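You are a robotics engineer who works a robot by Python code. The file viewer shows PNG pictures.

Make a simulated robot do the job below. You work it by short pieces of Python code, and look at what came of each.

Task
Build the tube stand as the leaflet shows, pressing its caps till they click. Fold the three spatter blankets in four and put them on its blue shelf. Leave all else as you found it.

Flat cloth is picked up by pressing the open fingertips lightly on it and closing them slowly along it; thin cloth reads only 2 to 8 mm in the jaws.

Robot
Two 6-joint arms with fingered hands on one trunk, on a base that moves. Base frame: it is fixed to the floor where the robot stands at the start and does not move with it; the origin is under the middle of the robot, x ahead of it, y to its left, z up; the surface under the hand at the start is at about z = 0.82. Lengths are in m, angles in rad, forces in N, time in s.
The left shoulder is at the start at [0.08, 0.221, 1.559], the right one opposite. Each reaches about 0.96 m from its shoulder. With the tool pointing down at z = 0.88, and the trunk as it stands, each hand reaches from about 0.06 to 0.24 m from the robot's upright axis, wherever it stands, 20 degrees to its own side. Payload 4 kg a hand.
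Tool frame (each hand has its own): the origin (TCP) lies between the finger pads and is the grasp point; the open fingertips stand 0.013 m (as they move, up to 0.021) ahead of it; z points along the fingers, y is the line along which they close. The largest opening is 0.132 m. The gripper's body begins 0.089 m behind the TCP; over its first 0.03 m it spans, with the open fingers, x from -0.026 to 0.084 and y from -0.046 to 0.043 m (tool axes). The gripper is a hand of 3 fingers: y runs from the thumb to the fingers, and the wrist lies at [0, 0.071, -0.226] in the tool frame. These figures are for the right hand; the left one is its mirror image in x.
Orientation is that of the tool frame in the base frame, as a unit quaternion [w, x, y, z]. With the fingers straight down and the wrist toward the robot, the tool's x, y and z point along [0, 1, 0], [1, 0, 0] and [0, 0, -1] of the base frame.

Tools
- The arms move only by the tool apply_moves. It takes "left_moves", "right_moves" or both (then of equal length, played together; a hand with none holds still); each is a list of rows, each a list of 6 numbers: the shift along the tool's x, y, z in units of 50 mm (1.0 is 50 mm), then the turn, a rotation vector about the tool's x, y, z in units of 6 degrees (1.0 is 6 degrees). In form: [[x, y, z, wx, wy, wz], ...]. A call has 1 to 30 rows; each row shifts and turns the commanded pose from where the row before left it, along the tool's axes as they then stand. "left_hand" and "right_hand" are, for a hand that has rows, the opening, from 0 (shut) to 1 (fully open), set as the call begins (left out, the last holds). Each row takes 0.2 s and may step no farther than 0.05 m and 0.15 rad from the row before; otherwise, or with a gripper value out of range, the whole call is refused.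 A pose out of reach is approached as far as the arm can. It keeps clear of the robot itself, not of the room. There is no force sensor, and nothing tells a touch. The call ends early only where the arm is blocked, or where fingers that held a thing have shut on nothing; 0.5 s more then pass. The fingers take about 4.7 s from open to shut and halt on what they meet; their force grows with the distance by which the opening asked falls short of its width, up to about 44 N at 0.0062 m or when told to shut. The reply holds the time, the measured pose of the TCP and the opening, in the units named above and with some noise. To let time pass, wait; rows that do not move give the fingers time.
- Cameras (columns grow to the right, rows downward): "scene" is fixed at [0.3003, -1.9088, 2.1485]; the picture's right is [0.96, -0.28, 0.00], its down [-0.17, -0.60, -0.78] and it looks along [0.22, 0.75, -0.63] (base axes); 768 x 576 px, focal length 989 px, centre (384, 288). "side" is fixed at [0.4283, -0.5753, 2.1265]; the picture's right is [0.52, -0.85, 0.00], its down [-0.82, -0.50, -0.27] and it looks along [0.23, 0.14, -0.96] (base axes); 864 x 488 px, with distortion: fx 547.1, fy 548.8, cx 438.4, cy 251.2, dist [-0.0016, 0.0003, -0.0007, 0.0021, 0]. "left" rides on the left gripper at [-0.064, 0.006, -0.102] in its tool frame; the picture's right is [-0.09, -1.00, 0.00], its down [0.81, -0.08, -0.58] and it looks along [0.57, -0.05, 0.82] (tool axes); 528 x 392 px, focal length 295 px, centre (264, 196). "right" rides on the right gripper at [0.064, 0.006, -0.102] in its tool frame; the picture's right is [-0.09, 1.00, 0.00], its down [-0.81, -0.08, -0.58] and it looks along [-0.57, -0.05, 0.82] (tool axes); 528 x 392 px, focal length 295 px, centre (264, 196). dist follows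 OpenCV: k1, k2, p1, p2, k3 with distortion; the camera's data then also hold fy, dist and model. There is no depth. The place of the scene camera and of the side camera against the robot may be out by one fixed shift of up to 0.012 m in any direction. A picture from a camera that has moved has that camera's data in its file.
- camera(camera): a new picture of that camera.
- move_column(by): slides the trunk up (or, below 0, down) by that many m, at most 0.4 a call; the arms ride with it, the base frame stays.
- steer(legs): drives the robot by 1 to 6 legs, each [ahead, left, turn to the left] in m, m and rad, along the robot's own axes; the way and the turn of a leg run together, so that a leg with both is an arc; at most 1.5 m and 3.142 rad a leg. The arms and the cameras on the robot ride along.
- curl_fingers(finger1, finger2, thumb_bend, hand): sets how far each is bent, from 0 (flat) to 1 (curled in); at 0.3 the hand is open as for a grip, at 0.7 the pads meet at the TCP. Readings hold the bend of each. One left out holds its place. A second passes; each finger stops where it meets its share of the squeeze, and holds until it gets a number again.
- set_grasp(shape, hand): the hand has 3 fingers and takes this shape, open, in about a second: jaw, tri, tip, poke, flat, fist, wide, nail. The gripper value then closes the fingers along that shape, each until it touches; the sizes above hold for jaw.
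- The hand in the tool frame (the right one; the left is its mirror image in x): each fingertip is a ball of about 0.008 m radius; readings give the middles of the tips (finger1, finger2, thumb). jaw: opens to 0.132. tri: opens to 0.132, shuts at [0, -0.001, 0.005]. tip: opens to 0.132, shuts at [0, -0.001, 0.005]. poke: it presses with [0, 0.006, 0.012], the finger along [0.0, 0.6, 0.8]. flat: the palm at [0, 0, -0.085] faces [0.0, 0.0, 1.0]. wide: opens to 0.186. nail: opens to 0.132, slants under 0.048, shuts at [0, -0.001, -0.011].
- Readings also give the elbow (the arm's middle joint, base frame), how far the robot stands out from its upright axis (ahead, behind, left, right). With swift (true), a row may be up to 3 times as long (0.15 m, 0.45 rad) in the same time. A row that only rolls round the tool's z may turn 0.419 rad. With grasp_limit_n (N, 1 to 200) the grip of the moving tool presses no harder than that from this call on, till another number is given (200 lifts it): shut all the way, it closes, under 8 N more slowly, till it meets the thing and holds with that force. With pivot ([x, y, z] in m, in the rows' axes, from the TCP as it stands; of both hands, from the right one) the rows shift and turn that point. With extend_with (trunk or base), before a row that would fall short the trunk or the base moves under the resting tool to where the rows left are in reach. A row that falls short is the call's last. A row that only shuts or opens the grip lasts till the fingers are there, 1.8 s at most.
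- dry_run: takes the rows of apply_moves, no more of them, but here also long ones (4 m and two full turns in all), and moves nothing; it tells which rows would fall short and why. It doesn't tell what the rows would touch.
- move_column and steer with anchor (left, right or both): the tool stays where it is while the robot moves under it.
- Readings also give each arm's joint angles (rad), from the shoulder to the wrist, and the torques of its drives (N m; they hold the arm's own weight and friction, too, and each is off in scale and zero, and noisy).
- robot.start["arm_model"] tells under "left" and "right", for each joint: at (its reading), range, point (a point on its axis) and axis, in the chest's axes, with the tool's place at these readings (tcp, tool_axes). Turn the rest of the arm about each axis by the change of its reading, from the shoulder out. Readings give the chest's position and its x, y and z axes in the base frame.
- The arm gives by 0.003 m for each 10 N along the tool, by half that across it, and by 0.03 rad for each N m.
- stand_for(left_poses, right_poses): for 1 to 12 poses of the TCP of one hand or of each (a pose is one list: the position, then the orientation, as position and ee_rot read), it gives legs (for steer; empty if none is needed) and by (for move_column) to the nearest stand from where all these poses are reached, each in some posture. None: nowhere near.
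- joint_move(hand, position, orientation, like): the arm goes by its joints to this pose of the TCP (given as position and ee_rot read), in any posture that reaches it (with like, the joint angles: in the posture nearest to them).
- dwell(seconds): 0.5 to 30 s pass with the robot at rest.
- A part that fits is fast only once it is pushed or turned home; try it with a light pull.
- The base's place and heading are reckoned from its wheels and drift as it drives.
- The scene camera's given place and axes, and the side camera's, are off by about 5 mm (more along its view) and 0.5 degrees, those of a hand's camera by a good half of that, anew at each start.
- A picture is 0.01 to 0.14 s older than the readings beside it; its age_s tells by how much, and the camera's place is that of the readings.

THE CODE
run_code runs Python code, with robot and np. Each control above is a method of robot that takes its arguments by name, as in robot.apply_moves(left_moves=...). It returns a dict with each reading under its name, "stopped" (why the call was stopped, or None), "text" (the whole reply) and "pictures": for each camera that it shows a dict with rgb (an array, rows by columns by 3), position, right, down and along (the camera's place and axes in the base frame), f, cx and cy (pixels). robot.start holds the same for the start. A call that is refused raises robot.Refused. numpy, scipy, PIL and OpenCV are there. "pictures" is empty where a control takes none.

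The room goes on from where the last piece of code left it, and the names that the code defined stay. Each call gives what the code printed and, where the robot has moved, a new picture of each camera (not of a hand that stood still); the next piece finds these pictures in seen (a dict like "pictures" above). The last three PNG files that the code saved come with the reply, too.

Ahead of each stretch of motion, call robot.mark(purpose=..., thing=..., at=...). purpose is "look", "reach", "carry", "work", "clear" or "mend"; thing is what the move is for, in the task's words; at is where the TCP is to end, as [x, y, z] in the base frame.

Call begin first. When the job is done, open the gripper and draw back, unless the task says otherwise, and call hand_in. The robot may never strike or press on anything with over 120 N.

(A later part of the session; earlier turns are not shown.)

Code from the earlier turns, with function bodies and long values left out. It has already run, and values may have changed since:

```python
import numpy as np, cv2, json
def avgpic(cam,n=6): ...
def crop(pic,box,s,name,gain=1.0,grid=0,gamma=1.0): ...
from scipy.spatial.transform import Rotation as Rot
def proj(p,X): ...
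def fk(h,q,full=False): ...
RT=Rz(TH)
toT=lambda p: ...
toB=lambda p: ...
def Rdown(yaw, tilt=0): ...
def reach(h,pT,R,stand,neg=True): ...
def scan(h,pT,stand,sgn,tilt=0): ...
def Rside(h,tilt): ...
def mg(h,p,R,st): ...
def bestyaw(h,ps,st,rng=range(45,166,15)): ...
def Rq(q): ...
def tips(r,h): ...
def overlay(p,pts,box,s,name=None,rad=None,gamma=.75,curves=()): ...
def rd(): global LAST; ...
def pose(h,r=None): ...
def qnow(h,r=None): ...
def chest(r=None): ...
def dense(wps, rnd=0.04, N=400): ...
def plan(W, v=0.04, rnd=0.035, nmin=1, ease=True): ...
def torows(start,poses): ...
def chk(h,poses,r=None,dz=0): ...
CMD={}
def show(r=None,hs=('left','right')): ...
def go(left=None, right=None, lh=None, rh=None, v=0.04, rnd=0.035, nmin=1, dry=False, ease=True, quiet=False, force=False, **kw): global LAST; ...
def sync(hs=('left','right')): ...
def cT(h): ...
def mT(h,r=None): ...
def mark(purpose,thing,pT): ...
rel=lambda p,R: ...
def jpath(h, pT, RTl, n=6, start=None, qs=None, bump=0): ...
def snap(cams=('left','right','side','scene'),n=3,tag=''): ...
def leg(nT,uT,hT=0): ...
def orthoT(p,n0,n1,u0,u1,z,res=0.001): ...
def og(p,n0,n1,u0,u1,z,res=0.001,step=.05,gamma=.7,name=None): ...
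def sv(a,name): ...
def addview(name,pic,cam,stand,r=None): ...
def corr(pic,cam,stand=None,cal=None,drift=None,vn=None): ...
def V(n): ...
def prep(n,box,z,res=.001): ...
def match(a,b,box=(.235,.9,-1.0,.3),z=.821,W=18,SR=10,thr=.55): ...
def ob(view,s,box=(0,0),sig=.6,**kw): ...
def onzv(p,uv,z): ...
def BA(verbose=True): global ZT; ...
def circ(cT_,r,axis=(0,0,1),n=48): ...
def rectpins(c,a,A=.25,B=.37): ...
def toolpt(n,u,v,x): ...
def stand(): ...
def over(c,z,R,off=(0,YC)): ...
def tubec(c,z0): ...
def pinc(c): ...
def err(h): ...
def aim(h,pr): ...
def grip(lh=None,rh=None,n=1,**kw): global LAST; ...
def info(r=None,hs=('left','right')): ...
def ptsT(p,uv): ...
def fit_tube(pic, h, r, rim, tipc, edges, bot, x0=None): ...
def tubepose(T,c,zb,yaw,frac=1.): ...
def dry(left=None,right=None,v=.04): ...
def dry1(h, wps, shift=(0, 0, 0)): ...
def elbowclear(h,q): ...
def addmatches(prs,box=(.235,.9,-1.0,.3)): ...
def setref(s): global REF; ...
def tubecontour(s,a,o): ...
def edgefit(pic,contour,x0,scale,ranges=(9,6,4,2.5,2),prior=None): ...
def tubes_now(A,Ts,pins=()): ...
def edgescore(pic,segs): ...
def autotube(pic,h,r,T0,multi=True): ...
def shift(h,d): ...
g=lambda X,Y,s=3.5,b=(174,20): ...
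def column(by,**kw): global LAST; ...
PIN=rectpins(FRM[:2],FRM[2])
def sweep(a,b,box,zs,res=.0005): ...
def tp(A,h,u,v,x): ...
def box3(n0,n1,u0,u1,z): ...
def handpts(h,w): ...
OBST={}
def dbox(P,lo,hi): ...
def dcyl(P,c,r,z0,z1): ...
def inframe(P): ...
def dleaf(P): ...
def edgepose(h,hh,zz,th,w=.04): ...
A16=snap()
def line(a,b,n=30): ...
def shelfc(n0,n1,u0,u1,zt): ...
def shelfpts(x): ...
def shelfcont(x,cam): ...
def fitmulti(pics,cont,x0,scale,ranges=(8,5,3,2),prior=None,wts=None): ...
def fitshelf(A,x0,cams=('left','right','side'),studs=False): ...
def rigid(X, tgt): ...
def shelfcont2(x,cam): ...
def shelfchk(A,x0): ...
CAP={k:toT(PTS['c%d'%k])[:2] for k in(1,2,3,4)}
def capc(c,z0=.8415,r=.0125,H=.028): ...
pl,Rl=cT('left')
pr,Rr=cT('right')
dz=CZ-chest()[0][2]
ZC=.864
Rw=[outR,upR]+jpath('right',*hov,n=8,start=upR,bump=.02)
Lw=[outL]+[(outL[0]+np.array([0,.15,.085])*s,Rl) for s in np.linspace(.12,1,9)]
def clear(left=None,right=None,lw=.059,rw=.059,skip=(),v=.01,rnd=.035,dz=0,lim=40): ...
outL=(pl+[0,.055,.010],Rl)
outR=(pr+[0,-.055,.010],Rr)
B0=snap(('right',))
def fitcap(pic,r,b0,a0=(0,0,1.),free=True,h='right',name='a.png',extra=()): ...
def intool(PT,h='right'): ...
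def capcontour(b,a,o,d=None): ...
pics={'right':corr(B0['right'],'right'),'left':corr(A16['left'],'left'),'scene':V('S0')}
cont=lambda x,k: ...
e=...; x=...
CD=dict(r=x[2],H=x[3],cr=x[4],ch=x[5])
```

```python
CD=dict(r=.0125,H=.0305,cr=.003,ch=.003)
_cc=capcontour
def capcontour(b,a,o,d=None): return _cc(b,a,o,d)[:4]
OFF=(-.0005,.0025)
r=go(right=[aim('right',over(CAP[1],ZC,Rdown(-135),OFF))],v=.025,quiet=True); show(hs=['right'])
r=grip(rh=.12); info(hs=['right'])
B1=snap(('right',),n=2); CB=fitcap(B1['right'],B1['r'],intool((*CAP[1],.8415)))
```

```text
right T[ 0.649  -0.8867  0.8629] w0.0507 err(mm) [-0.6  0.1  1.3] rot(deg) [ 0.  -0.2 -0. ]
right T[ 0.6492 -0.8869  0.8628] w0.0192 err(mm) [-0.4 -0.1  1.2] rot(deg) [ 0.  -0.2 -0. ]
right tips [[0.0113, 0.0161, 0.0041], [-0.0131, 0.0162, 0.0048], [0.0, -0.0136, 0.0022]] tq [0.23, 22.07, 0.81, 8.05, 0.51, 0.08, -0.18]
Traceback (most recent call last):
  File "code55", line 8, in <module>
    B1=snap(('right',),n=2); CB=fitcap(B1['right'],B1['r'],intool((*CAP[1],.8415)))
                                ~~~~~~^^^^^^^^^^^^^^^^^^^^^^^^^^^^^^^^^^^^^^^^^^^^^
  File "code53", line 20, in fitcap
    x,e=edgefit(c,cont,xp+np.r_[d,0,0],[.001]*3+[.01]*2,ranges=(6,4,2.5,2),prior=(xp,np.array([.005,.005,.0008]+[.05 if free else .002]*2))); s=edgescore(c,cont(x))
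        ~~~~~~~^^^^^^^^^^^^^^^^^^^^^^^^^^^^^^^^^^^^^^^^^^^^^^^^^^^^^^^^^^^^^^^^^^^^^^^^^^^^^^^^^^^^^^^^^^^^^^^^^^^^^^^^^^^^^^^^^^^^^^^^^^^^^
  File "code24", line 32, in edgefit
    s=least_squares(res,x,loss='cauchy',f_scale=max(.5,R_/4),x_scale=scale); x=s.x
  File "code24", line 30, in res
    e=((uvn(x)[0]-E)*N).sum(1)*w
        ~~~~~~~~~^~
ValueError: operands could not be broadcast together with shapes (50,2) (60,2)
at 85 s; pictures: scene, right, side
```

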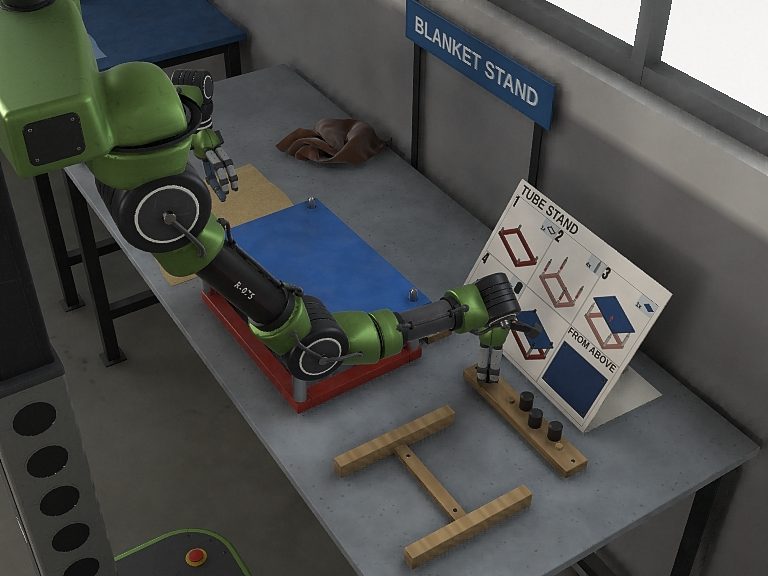

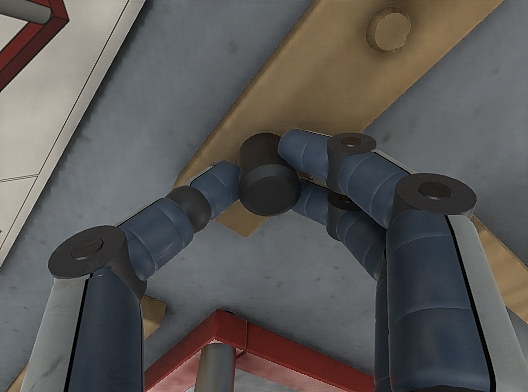

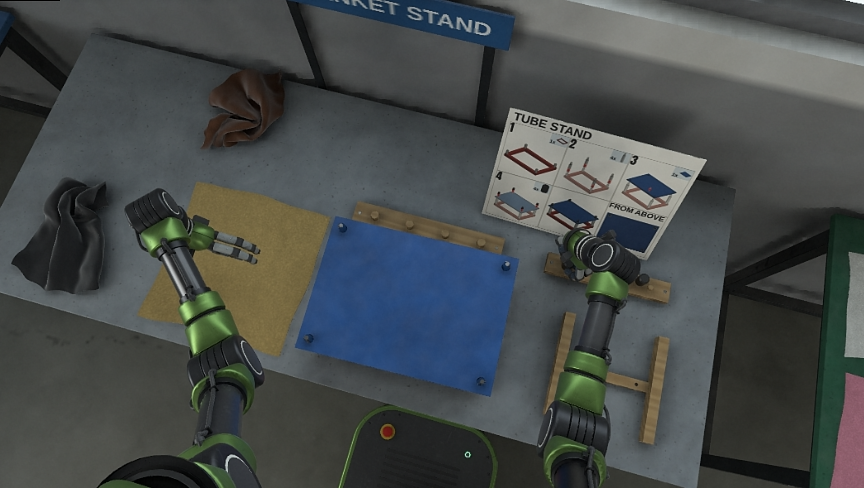

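```python
def capcontour(b,a,o,d=None):
    d=d or CD; r,H=d['r'],d['H']
    e1=(o-b)-a*((o-b)@a); dd=np.linalg.norm(e1); e1/=dd; e2=np.cross(a,e1); segs=[]
    ring=lambda c,r_,t0,t1,n:np.array([c+r_*(np.cos(t)*e1+np.sin(t)*e2) for t in np.linspace(t0,t1,n)])
    for g in(-1,1):
        t=g*np.arccos(min(1,r/dd)); segs.append(np.array([b-a*l+r*(np.cos(t)*e1+np.sin(t)*e2) for l in np.linspace(.001,H-.004,8)]))
    return segs+[ring(b,r,-1.3,1.3,16),ring(b-a*(H-d['ch']),r,-2.3,2.3,24),ring(b-a*H,r-d['cr'],2.5,3.78,8)]
CB=fitcap(B1['right'],B1['r'],intool((*CAP[1],.8415)),name='b.png')
def cappose(C,c,zb,yaw,frac=1.):
    b,a=C; ax=np.cross(a,[0,0,1.]); Rc=Rot.from_rotvec(frac*ax).as_matrix(); R=Rdown(yaw)@Rc
    return (np.array([c[0],c[1],zb])-R@b,R)
def studc(c): return [circ((*c,.9935),.004),circ((*c,.9678),.009)]
CAPSLEFT=[2,3,4]
p,R=cT('right'); Y=-120
Rw=[(p+[0,0,.05],R),((p[0]-.02,p[1]+.02,1.035),R),cappose(CB,PIN['FR'],1.014,Y,0),cappose(CB,PIN['FR'],.999,Y,0)]
clear(right=Rw,rw=.02,rnd=.03)
mark('carry','caps',Rw[-1][0])
r=go(right=Rw,v=.035,rnd=.03)
B2=snap(('right','scene','side'),n=2); CB=fitcap(B2['right'],B2['r'],*CB,extra=studc(PIN['FR'])); print(PIN['FR']); info(hs=['right'])
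```

```text
cap in tool [-0.0002  0.0025  0.0211] tilt [ 1.8 -3.9] score 0.26 | bottom T [ 0.6473 -0.8884  0.8417] lean [4.2 1.5]
right margin 0.43 jump 0.04 elbow 0.319 {'table': (31.6, 0.0, 9.0), 'tubes': (16.4, 0.97, 9.0), 'shelf': (39.3, 0.97, 9.0), 'racks': (11.6, 0.0, 9.0)}
right rows 11 margin 0.44 jump 0.12 q [-0.19  0.34  1.7   0.51 -1.54  2.4 ]
right T[ 0.571  -0.7388  1.0216] w0.0196 err(mm) [-0.7 -0.1  1.5] rot(deg) [ 0.  -0.3  0.1]
cap in tool [0.     0.0021 0.0202] tilt [ 2.1 -2.4] score 0.27 | bottom T [ 0.57   -0.7406  1.0014] lean [3.3 1. ]
[ 0.5703 -0.7406]
right tips [[0.012, 0.0154, 0.0038], [-0.0126, 0.0164, 0.0048], [0.0003, -0.0151, 0.0031]] tq [0.79, 18.29, 0.53, 7.08, 0.49, 0.22, -0.21]
at 88 s; pictures: scene, right, side, b.png, a.png
```

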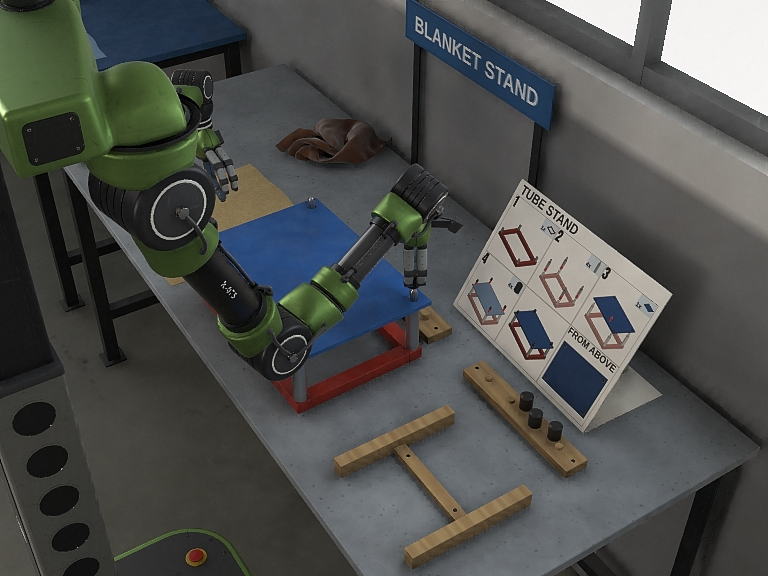

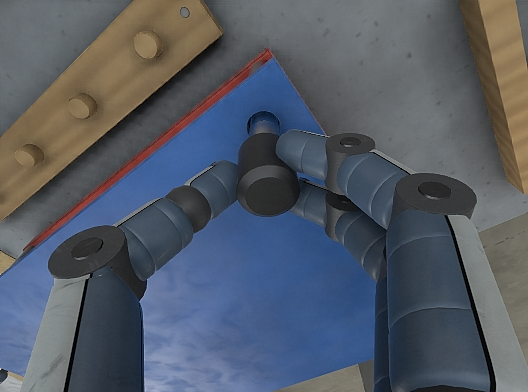

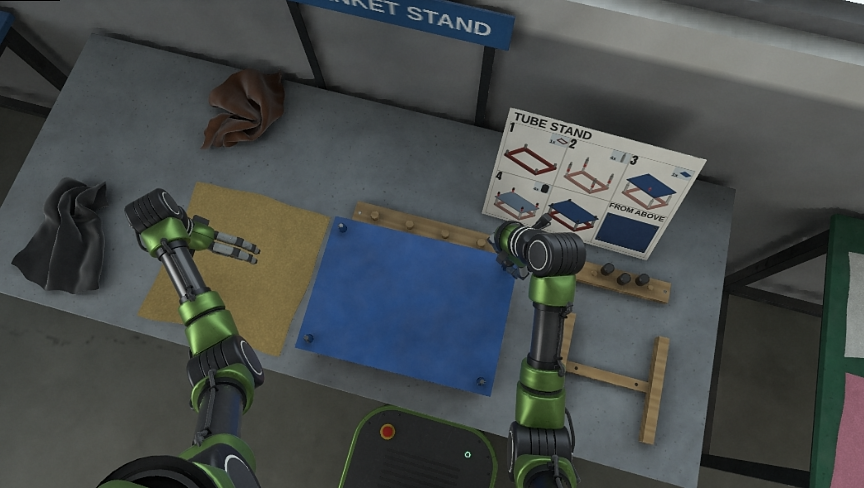

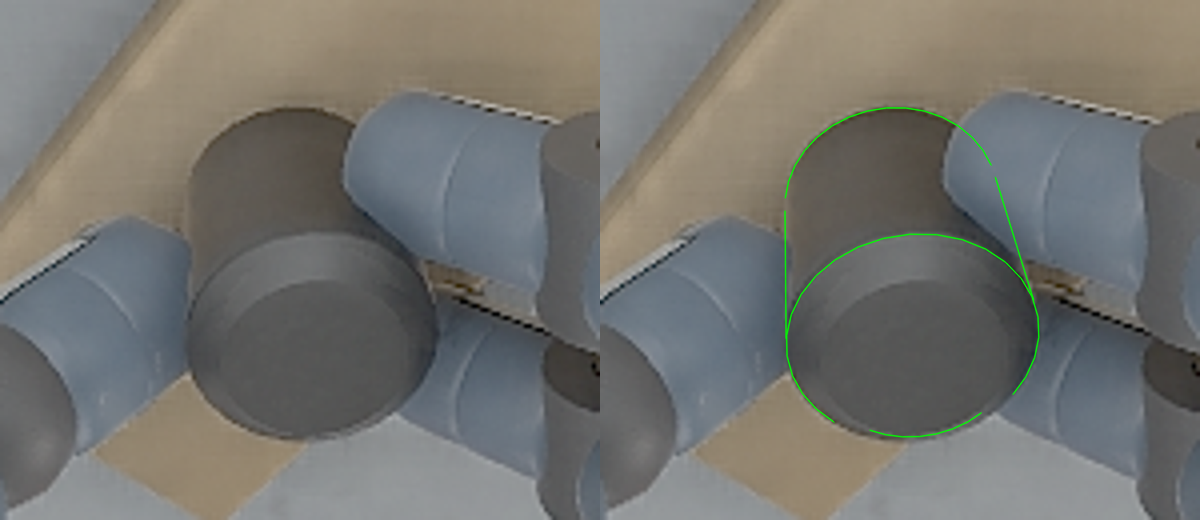

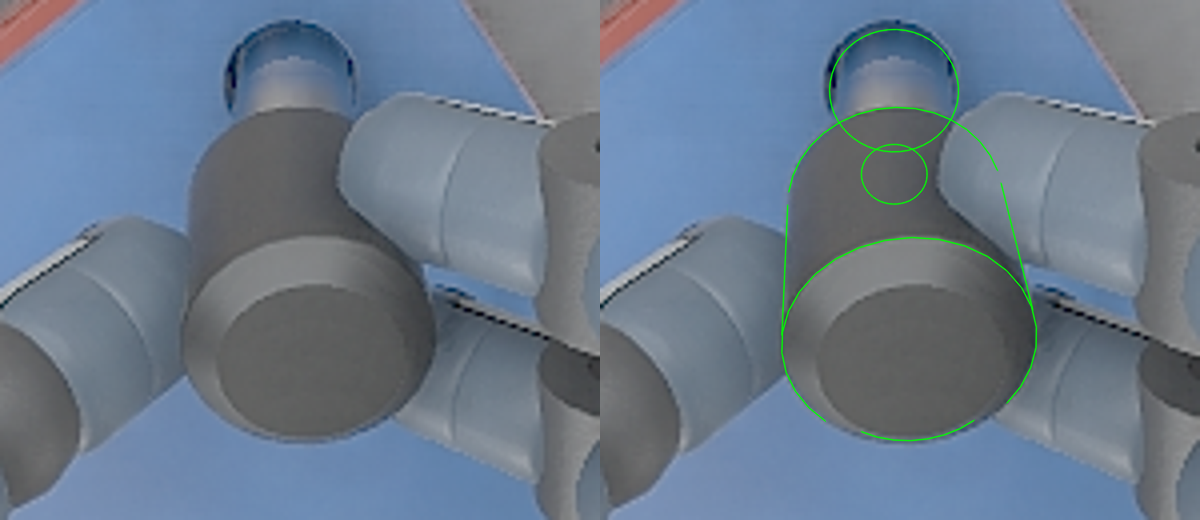

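```python
def capz(name='a.png',n=2):
    global CB
    B=snap(('right',),n=n); CB=fitcap(B['right'],B['r'],*CB,name=name); p,R=mT('right'); return (p+R@CB[0])[2]
c=PIN['FR']+[.0007,-.0004]; C2=(CB[0],np.array([CB[1][0]*.5,CB[1][1],1.]))
mark('work','caps',(*c,.988))
r=go(right=[aim('right',cappose(C2,c,z,Y)) for z in(.994,.9665)],v=.007); capz(); info(hs=['right'])
```

```text
right rows 8 margin 0.46 jump 0.04 q [-0.2   0.34  1.59  0.49 -1.49  2.37]
right T[ 0.5736 -0.7382  0.9893] w0.0198 err(mm) [0.  0.3 4.2] rot(deg) [-0.1 -0.1  0.1]
cap in tool [-0.0005  0.0027  0.0202] tilt [ 2.  -1.6] score 0.26 | bottom T [ 0.5711 -0.7408  0.9692] lean [ 0.5 -1.2]
right tips [[0.012, 0.0154, 0.0038], [-0.0126, 0.0164, 0.0048], [0.0006, -0.0141, 0.0024]] tq [0.1, 16.97, 0.64, 5.56, 0.03, 0.17, -0.33]
at 90 s; pictures: scene, right, side, a.png
```

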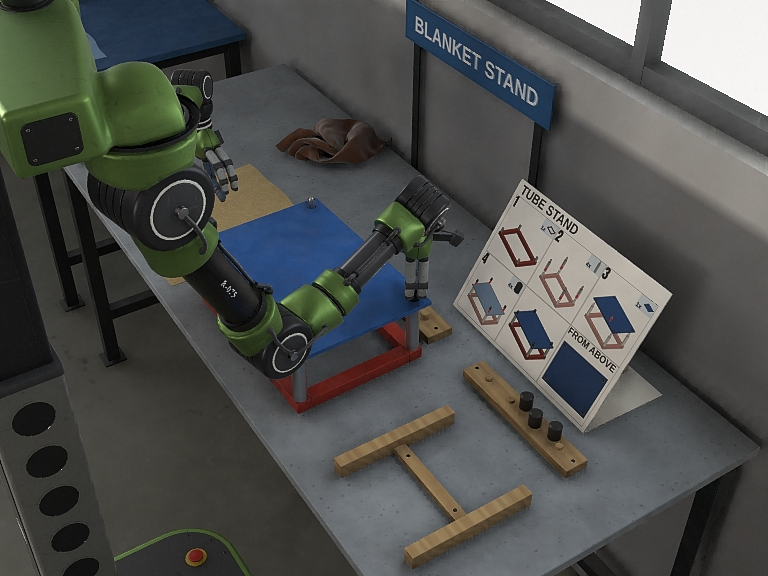

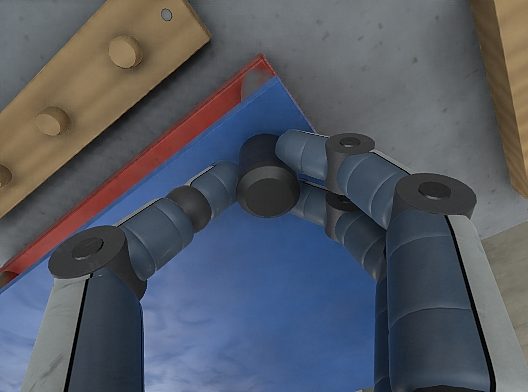

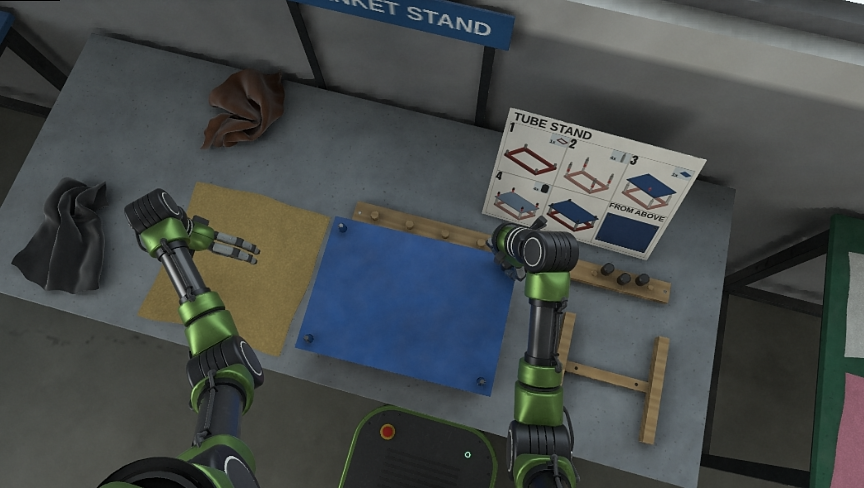

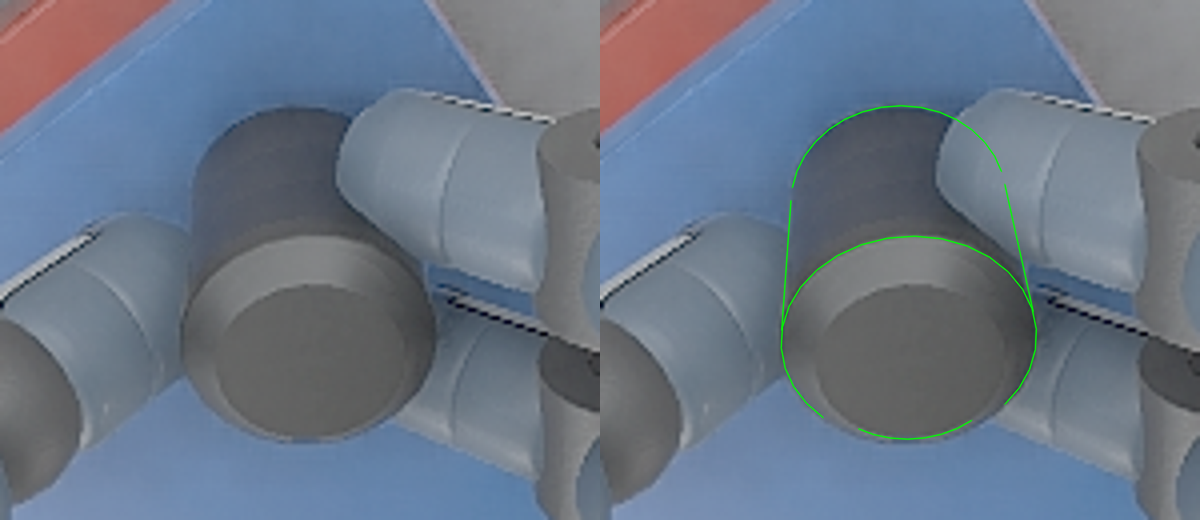

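```python
for i in range(4):
    r=go(right=[shift('right',[0,0,-.0033])],rh=0 if i==0 else None,nmin=1,ease=False,quiet=True)
    print('tcp z %.4f err %s tq %s'%(mT('right')[0][2],np.round(1000*err('right'),1),r['right_joint torques']),r['right_fingertips']); capz()
crop(avgpic('scene',3),(385,255,445,325),10,'b.png',gamma=.7)
```

```text
tcp z 0.9882 err [0.1 0.4 6.4] tq [0.76, 13.87, 0.82, 4.0, -0.15, 0.13, -0.45] [[0.0125, 0.0151, 0.0037], [-0.0126, 0.0164, 0.0048], [-0.0004, -0.0124, 0.0024]]
cap in tool [-0.0006  0.0029  0.0194] tilt [ 1.9 -2.6] score 0.26 | bottom T [ 0.571  -0.7408  0.969 ] lean [ 1.1 -0.2]
tcp z 0.9878 err [0.2 0.5 9.3] tq [0.81, 11.37, 0.98, 2.26, -0.44, 0.13, -0.57] [[0.0125, 0.0151, 0.0037], [-0.0126, 0.0164, 0.0048], [0.0003, -0.0124, 0.0017]]
cap in tool [-0.0007  0.0028  0.0191] tilt [ 2.  -2.6] score 0.26 | bottom T [ 0.5712 -0.7406  0.9689] lean [ 1.2 -0.3]
tcp z 0.9864 err [ 0.1  0.8 11.2] tq [0.42, 8.63, 0.43, 0.29, -0.75, 0.25, -0.63] [[0.0125, 0.0151, 0.0037], [-0.0126, 0.0164, 0.0048], [0.0003, -0.0124, 0.0017]]
cap in tool [-0.0007  0.0033  0.0189] tilt [ 2.  -2.5] score 0.26 | bottom T [ 0.5708 -0.7407  0.9677] lean [ 1.2 -0.4]
tcp z 0.9859 err [ 0.1  1.  14. ] tq [1.07, 5.12, 0.57, -1.74, -1.06, 0.01, -0.69] [[0.0117, 0.0157, 0.0037], [-0.0126, 0.0164, 0.0048], [-0.0001, -0.0122, -0.0002]]
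cap in tool [-0.0009  0.0036  0.0186] tilt [ 1.9 -3. ] score 0.26 | bottom T [ 0.5706 -0.7407  0.9675] lean [ 1.3 -0.1]
at 92 s; pictures: scene, right, side, a.png, b.png
```

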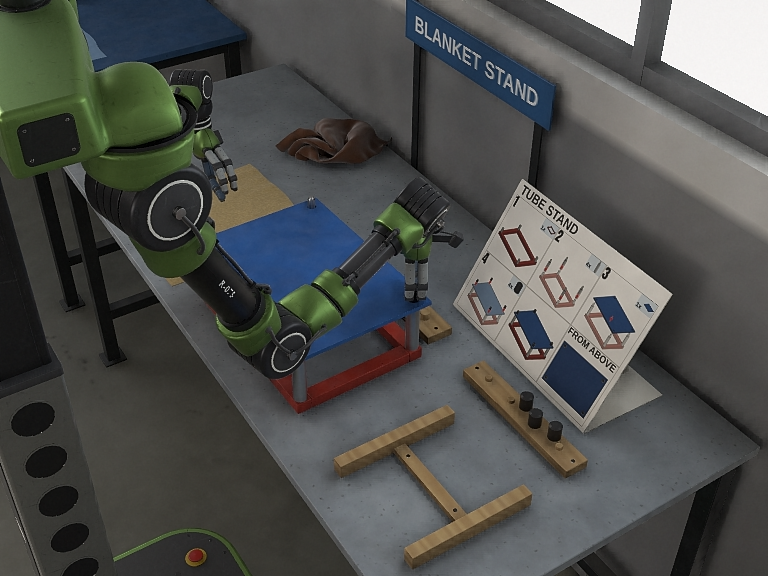

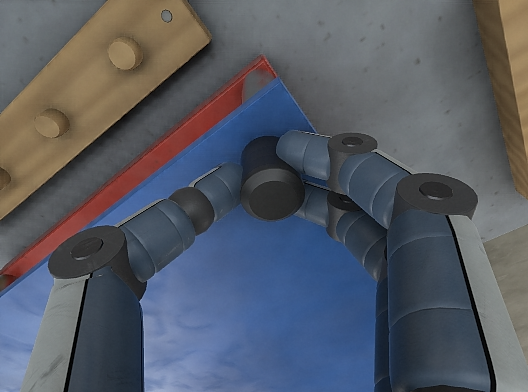

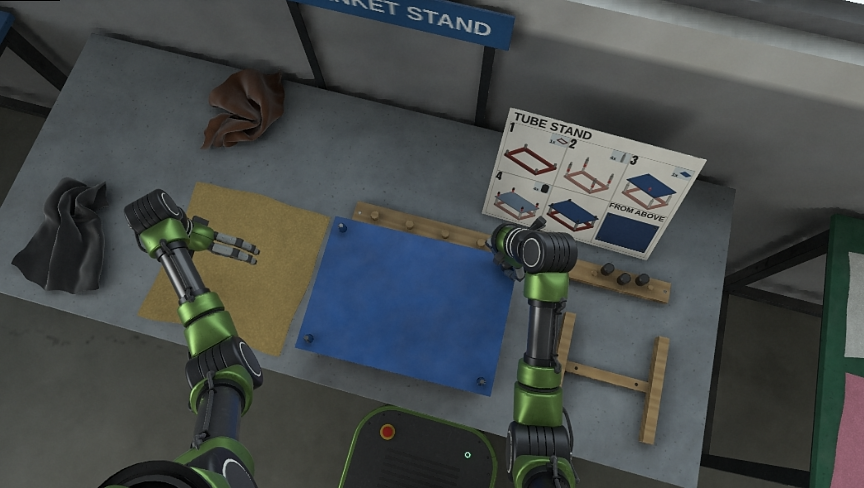

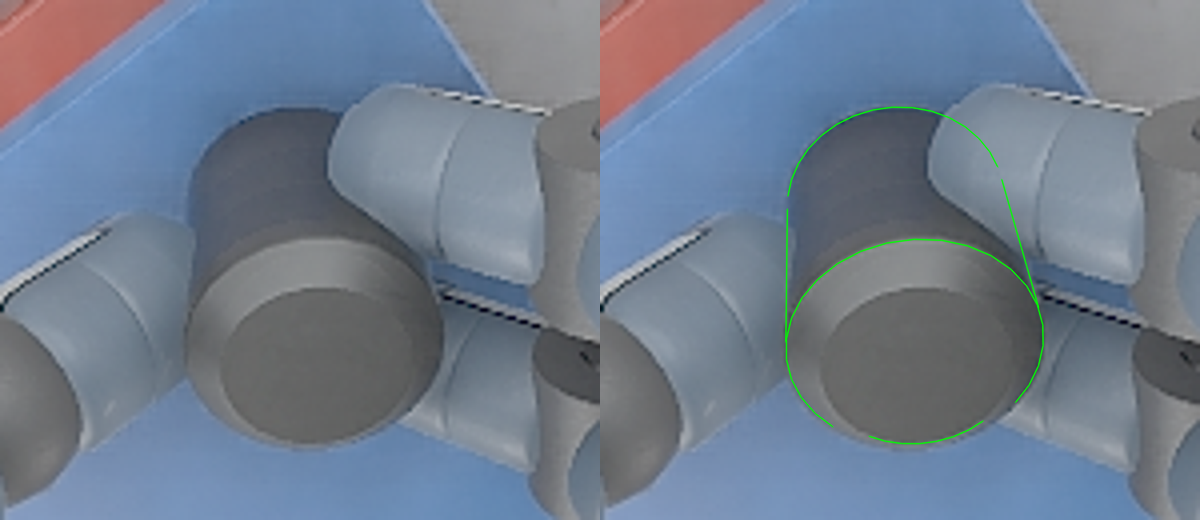

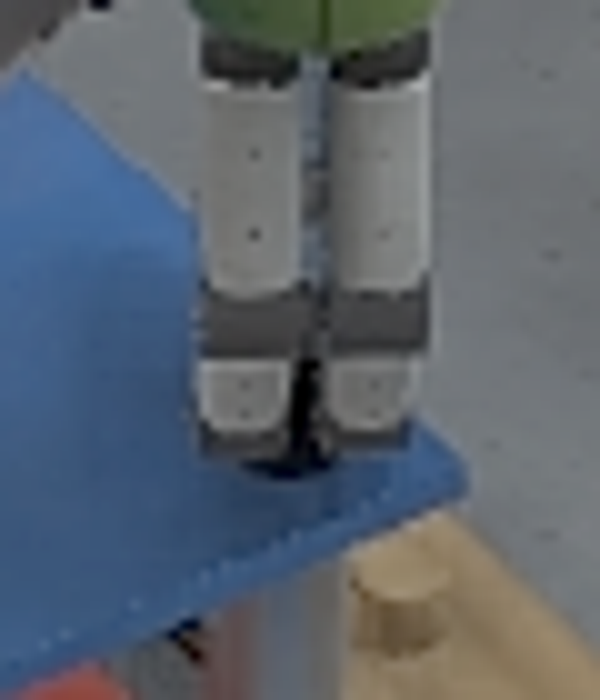

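```python
Bp=snap(('right','scene'),n=3)
p,R=cT('right'); r=go(right=[((p[0],p[1],.9905),R)],nmin=4,ease=False,quiet=True)
print('tcp z %.4f err %s tq %s'%(mT('right')[0][2],np.round(1000*err('right'),1),r['right_joint torques'])); capz()
Bq=snap(('right','scene'),n=3)
sv(np.hstack([overlay(corr(B['scene'],'scene'),[],(392,280,440,365),12) for B in(Bp,Bq)]),'b.png')
```

```text
tcp z 0.9897 err [-0.5 -0.2 -0.8] tq [0.14, 22.83, 1.04, 9.95, 0.52, 0.28, -0.21]
cap in tool [-0.0005  0.0033  0.019 ] tilt [ 1.6 -3.6] score 0.27 | bottom T [ 0.5703 -0.7419  0.9709] lean [0.9 0.7]
at 93 s; pictures: scene, right, side, a.png, b.png
```

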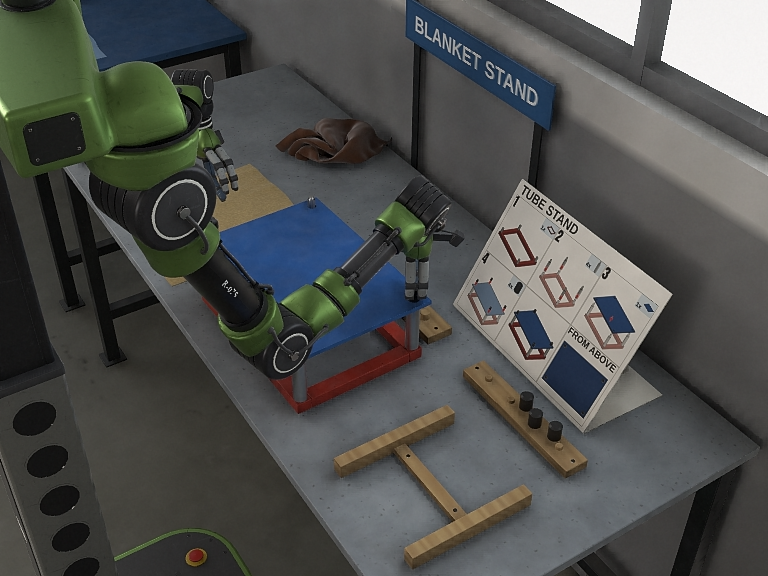

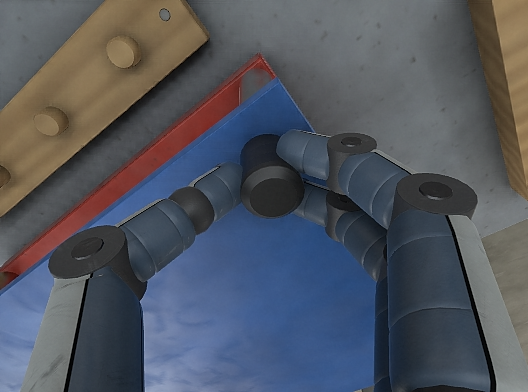

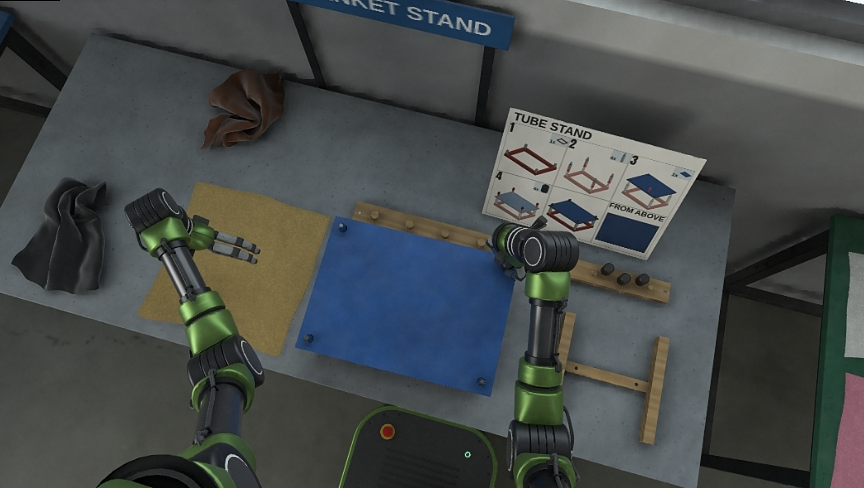

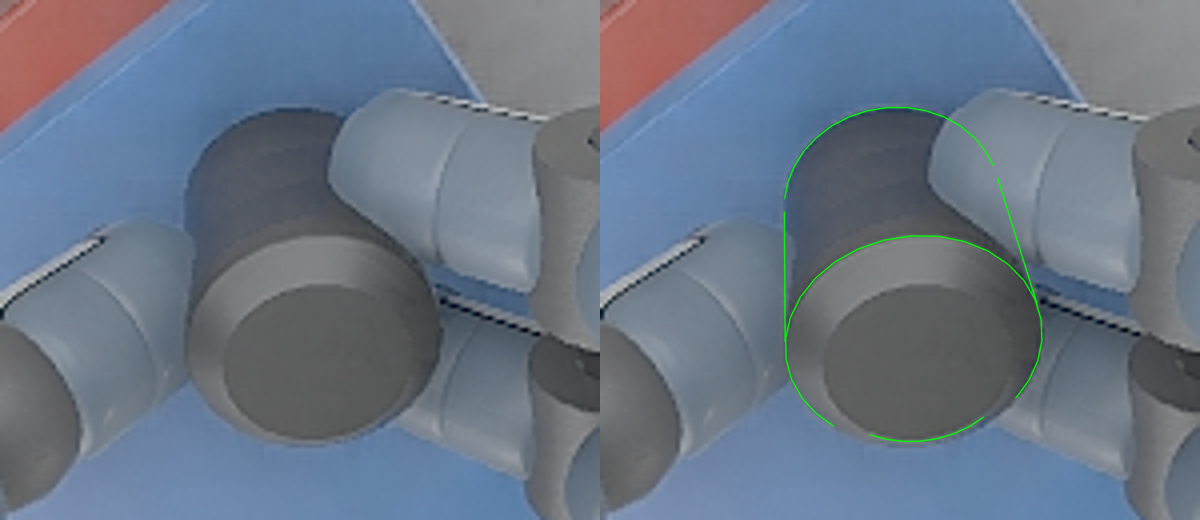

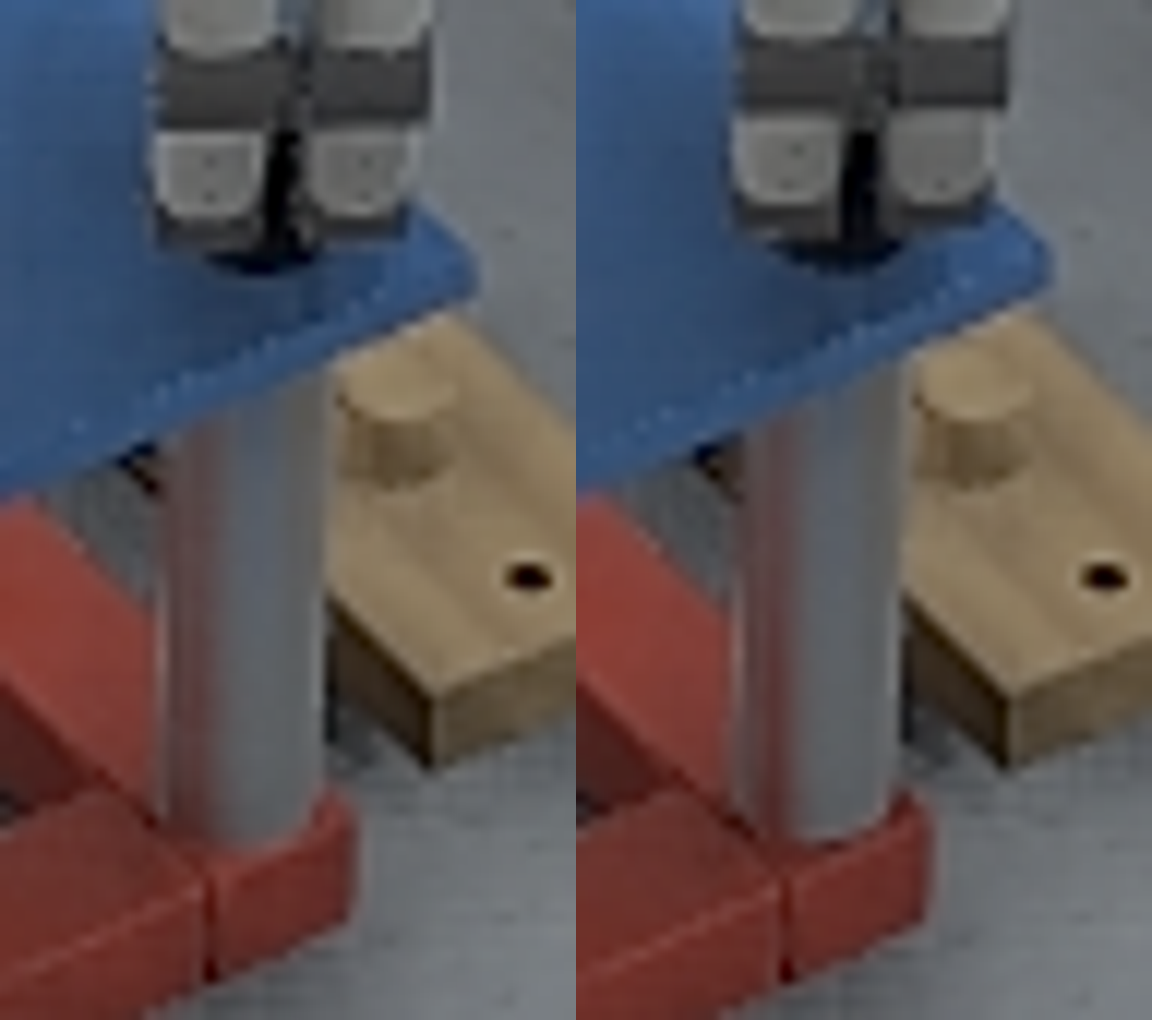

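```python
CAPPED=['FR']
OBST['capped']=lambda P:np.min([dcyl(P,PIN[k],.0125,.96,.9985) for k in CAPPED]+[np.full(len(P),9.)],0)
def release_cap(dz=-.0035):
    mark('clear','caps',cT('right')[0]+[0,0,.04])
    go(right=[shift('right',[0,0,dz])],nmin=1,ease=False,quiet=True); grip(rh=.34)
def to_cap(k,yaw,via=()):
    p,R=cT('right'); CAPSLEFT.remove(k) if k in CAPSLEFT else None
    tgt=over(CAP[k],ZC,Rdown(yaw),OFF); e=np.array([-.0003,0,.0013])
    Rw=[((p[0],p[1],1.04),R)]+list(via)+[((tgt[0][0]-.015,tgt[0][1]+.02,1.0),Rdown(yaw)),(tgt[0]-e+[0,0,.05],tgt[1]),(tgt[0]-e,tgt[1])]
    clear(right=Rw,rw=.045,rnd=.025); return Rw
release_cap()
Rw=to_cap(4,-150)
mark('reach','caps',Rw[-1][0]); r=go(right=Rw,v=.04,rnd=.025)
B=snap(('right',),n=2); CB=fitcap(B['right'],B['r'],intool((*CAP[4],.8415)),free=False)
```

```text
right T[ 0.5735 -0.7383  0.9884] w0.0451 err(mm) [-0.   0.2  1.4] rot(deg) [-0.1 -0.1  0.1]
right margin 0.4 jump 0.05 elbow 0.320 {'table': (28.2, 0.98, 9.0), 'tubes': (13.1, 0.0, 9.0), 'shelf': (10.4, 0.0, 0.0), 'racks': (8.2, 0.98, 9.0), 'caps': (27.2, 0.98, 0.0), 'capped': (8.6, 0.02, 9.0)}
right rows 14 margin 0.4 jump 0.17 q [ 0.37  0.61  0.79  0.63 -1.02  2.01]
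right T[ 0.6596 -1.0658  0.8638] w0.0456 err(mm) [0.1 0.1 1.1] rot(deg) [-0.1  0.1  0.2]
cap in tool [-0.0009  0.0034  0.0221] tilt [ 0. -0.] score 0.27 | bottom T [ 0.6562 -1.0667  0.8417] lean [-0.1 -0.1]
at 99 s; pictures: scene, right, side, a.png
```

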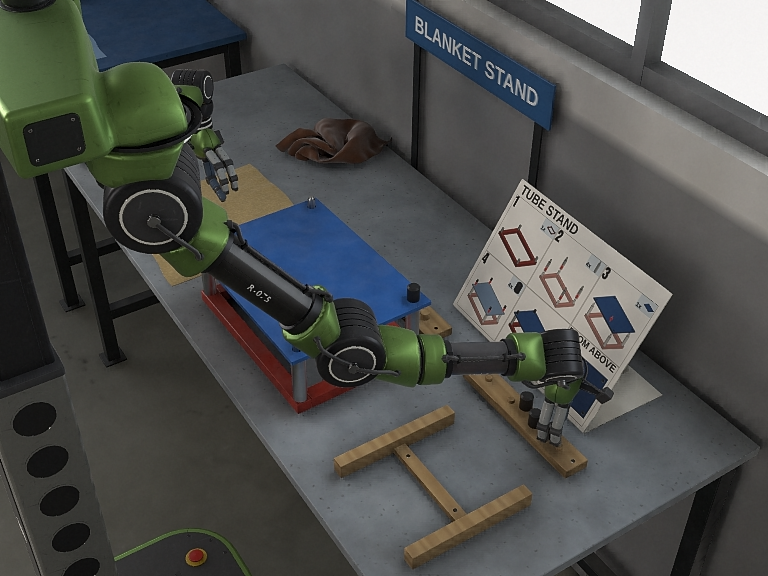

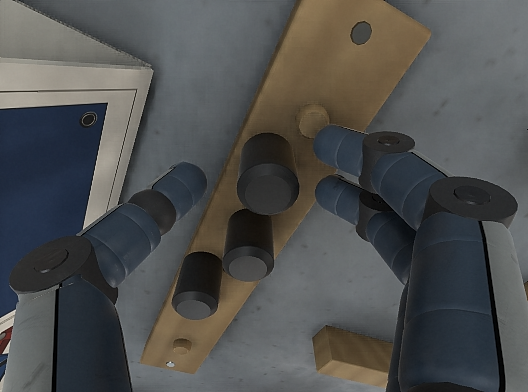

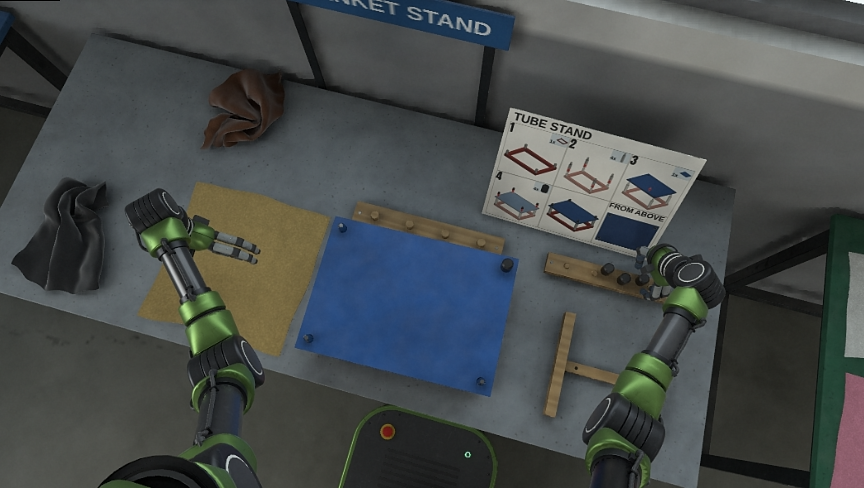

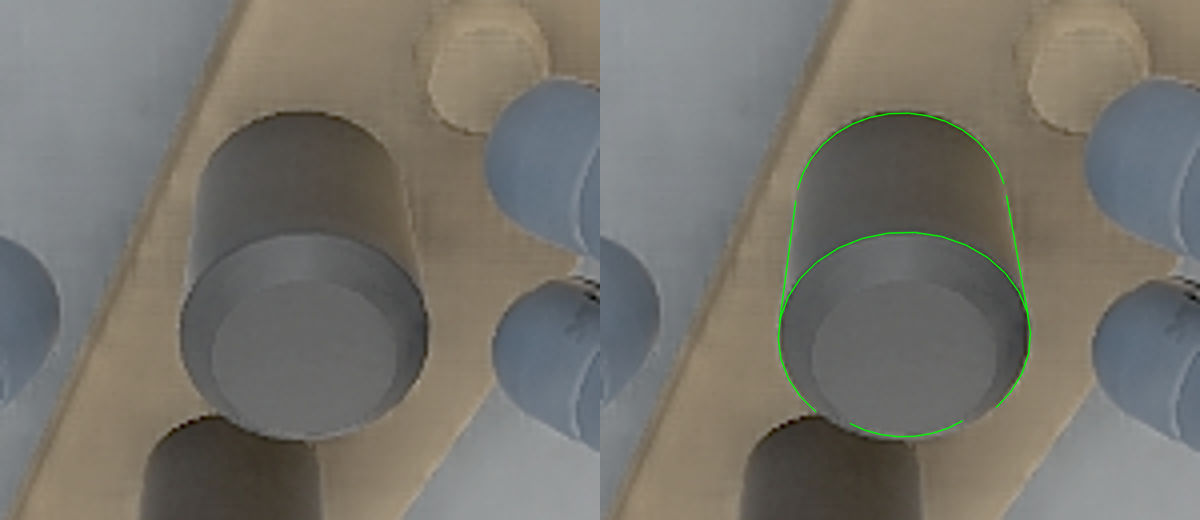

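```python
def carry_cap(key,yaw,via=(),test=False):
    global CB
    B=snap(('right',),n=2); CB=fitcap(B['right'],B['r'],*CB,name='b.png')
    p,R=cT('right'); e=np.array([-.0005,0,.0015])
    t1=cappose(CB,PIN[key],1.016,yaw,.6); t2=cappose(CB,PIN[key],.999,yaw,.6)
    Rw=[(p+[0,0,.05],R)]+list(via)+[(t1[0]-e,t1[1]),(t2[0]-e,t2[1])]
    clear(right=Rw,rw=.02,rnd=.03)
    if test: dry(right=Rw); return
    mark('carry','caps',Rw[-1][0]); r=go(right=Rw,v=.04,rnd=.03)
    B=snap(('right',),n=2); CB=fitcap(B['right'],B['r'],*CB,extra=studc(PIN[key])); print(key,PIN[key]); info(hs=['right'])
r=grip(rh=.12); info(hs=['right'])
Y=-105
carry_cap('NR',Y,via=[((.50,-.90,1.03),Rdown(-128))],test=True)
```

```text
right T[ 0.6596 -1.0658  0.8638] w0.0212 err(mm) [0.1 0.1 1.1] rot(deg) [-0.1  0.1  0.2]
right tips [[0.0118, 0.0155, 0.0041], [-0.0129, 0.016, 0.0035], [0.0004, -0.0119, 0.0007]] tq [0.44, 23.94, 0.6, 7.58, 0.47, 0.04, -0.26]
cap in tool [0.0001 0.0019 0.0205] tilt [ 0.7 -7.7] score 0.24 | bottom T [ 0.658  -1.0669  0.8433] lean [6.9 3.2]
right margin 0.18 jump 0.05 elbow 0.177 {'table': (32.7, 0.0, 9.0), 'tubes': (15.1, 0.98, 0.0), 'shelf': (36.5, 0.98, 0.0), 'racks': (12.7, 0.0, 9.0), 'caps': (22.1, 0.02, 9.0)}
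{'right': (16, np.float64(0.18), np.float64(0.19))} every row is in reach
at 101 s; pictures: scene, right, side, b.png
```

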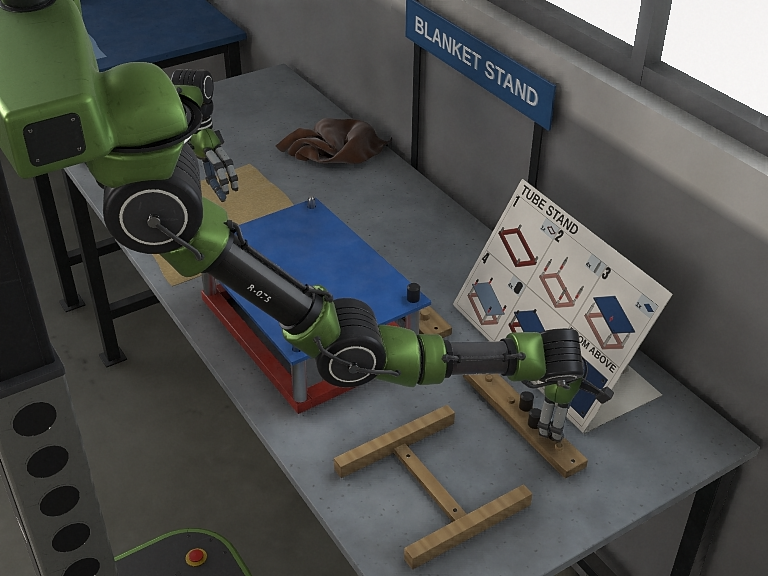

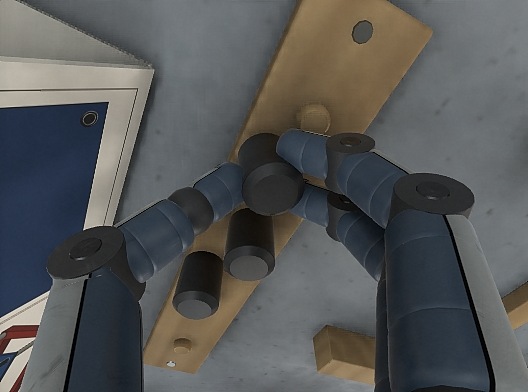

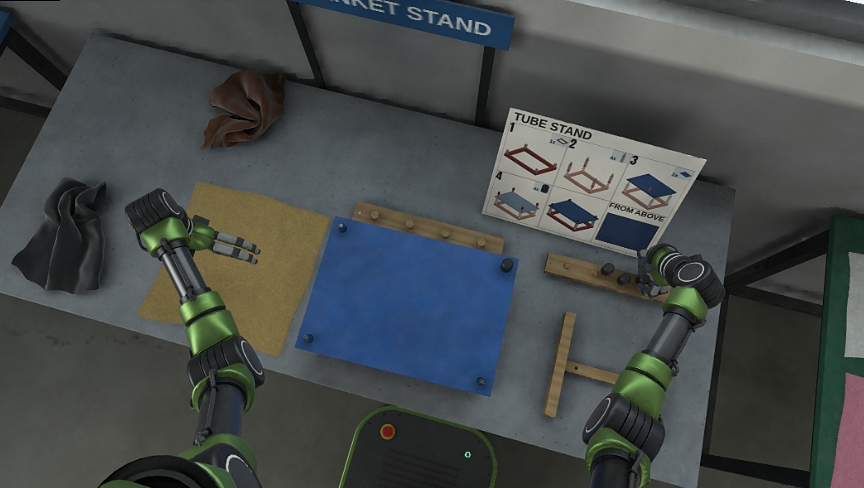

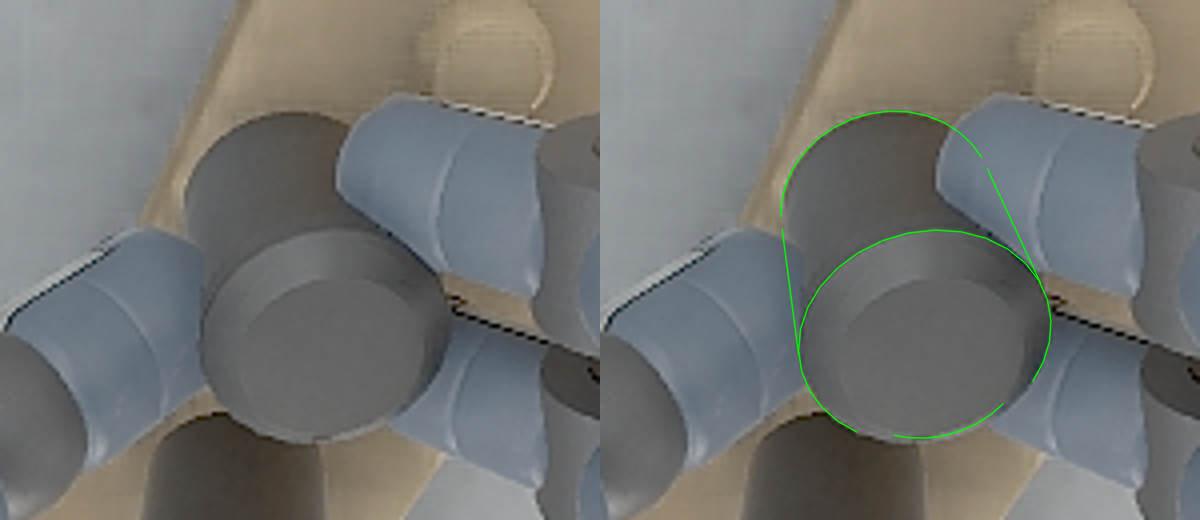

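```python
carry_cap('NR',Y,via=[((.50,-.90,1.03),Rdown(-128))])
```

```text
cap in tool [0.0001 0.002  0.0203] tilt [ 0.5 -7.9] score 0.24 | bottom T [ 0.6579 -1.0668  0.8435] lean [6.9 3.4]
right margin 0.18 jump 0.05 elbow 0.177 {'table': (32.7, 0.0, 9.0), 'tubes': (15.0, 0.98, 0.0), 'shelf': (36.4, 0.98, 0.0), 'racks': (12.7, 0.0, 9.0), 'caps': (22.1, 0.02, 9.0)}
right rows 16 margin 0.18 jump 0.19 q [-0.37 -0.21  2.36  0.5  -1.74  2.4 ]
right T[ 0.3218 -0.743   1.0189] w0.0199 err(mm) [-0.1  0.1  1.3] rot(deg) [ 0.2 -0.1 -0. ]
cap in tool [-0.0003  0.0018  0.0205] tilt [ 0.7 -3.7] score 0.26 | bottom T [ 0.3205 -0.7462  0.9986] lean [ 0.2 -0.8]
NR [ 0.3204 -0.7466]
right tips [[0.0132, 0.0159, 0.0041], [-0.0129, 0.016, 0.0035], [0.0005, -0.0143, 0.0023]] tq [0.79, 5.1, 0.54, 7.04, 0.48, 0.2, -0.27]
at 105 s; pictures: scene, right, side, b.png, a.png
```

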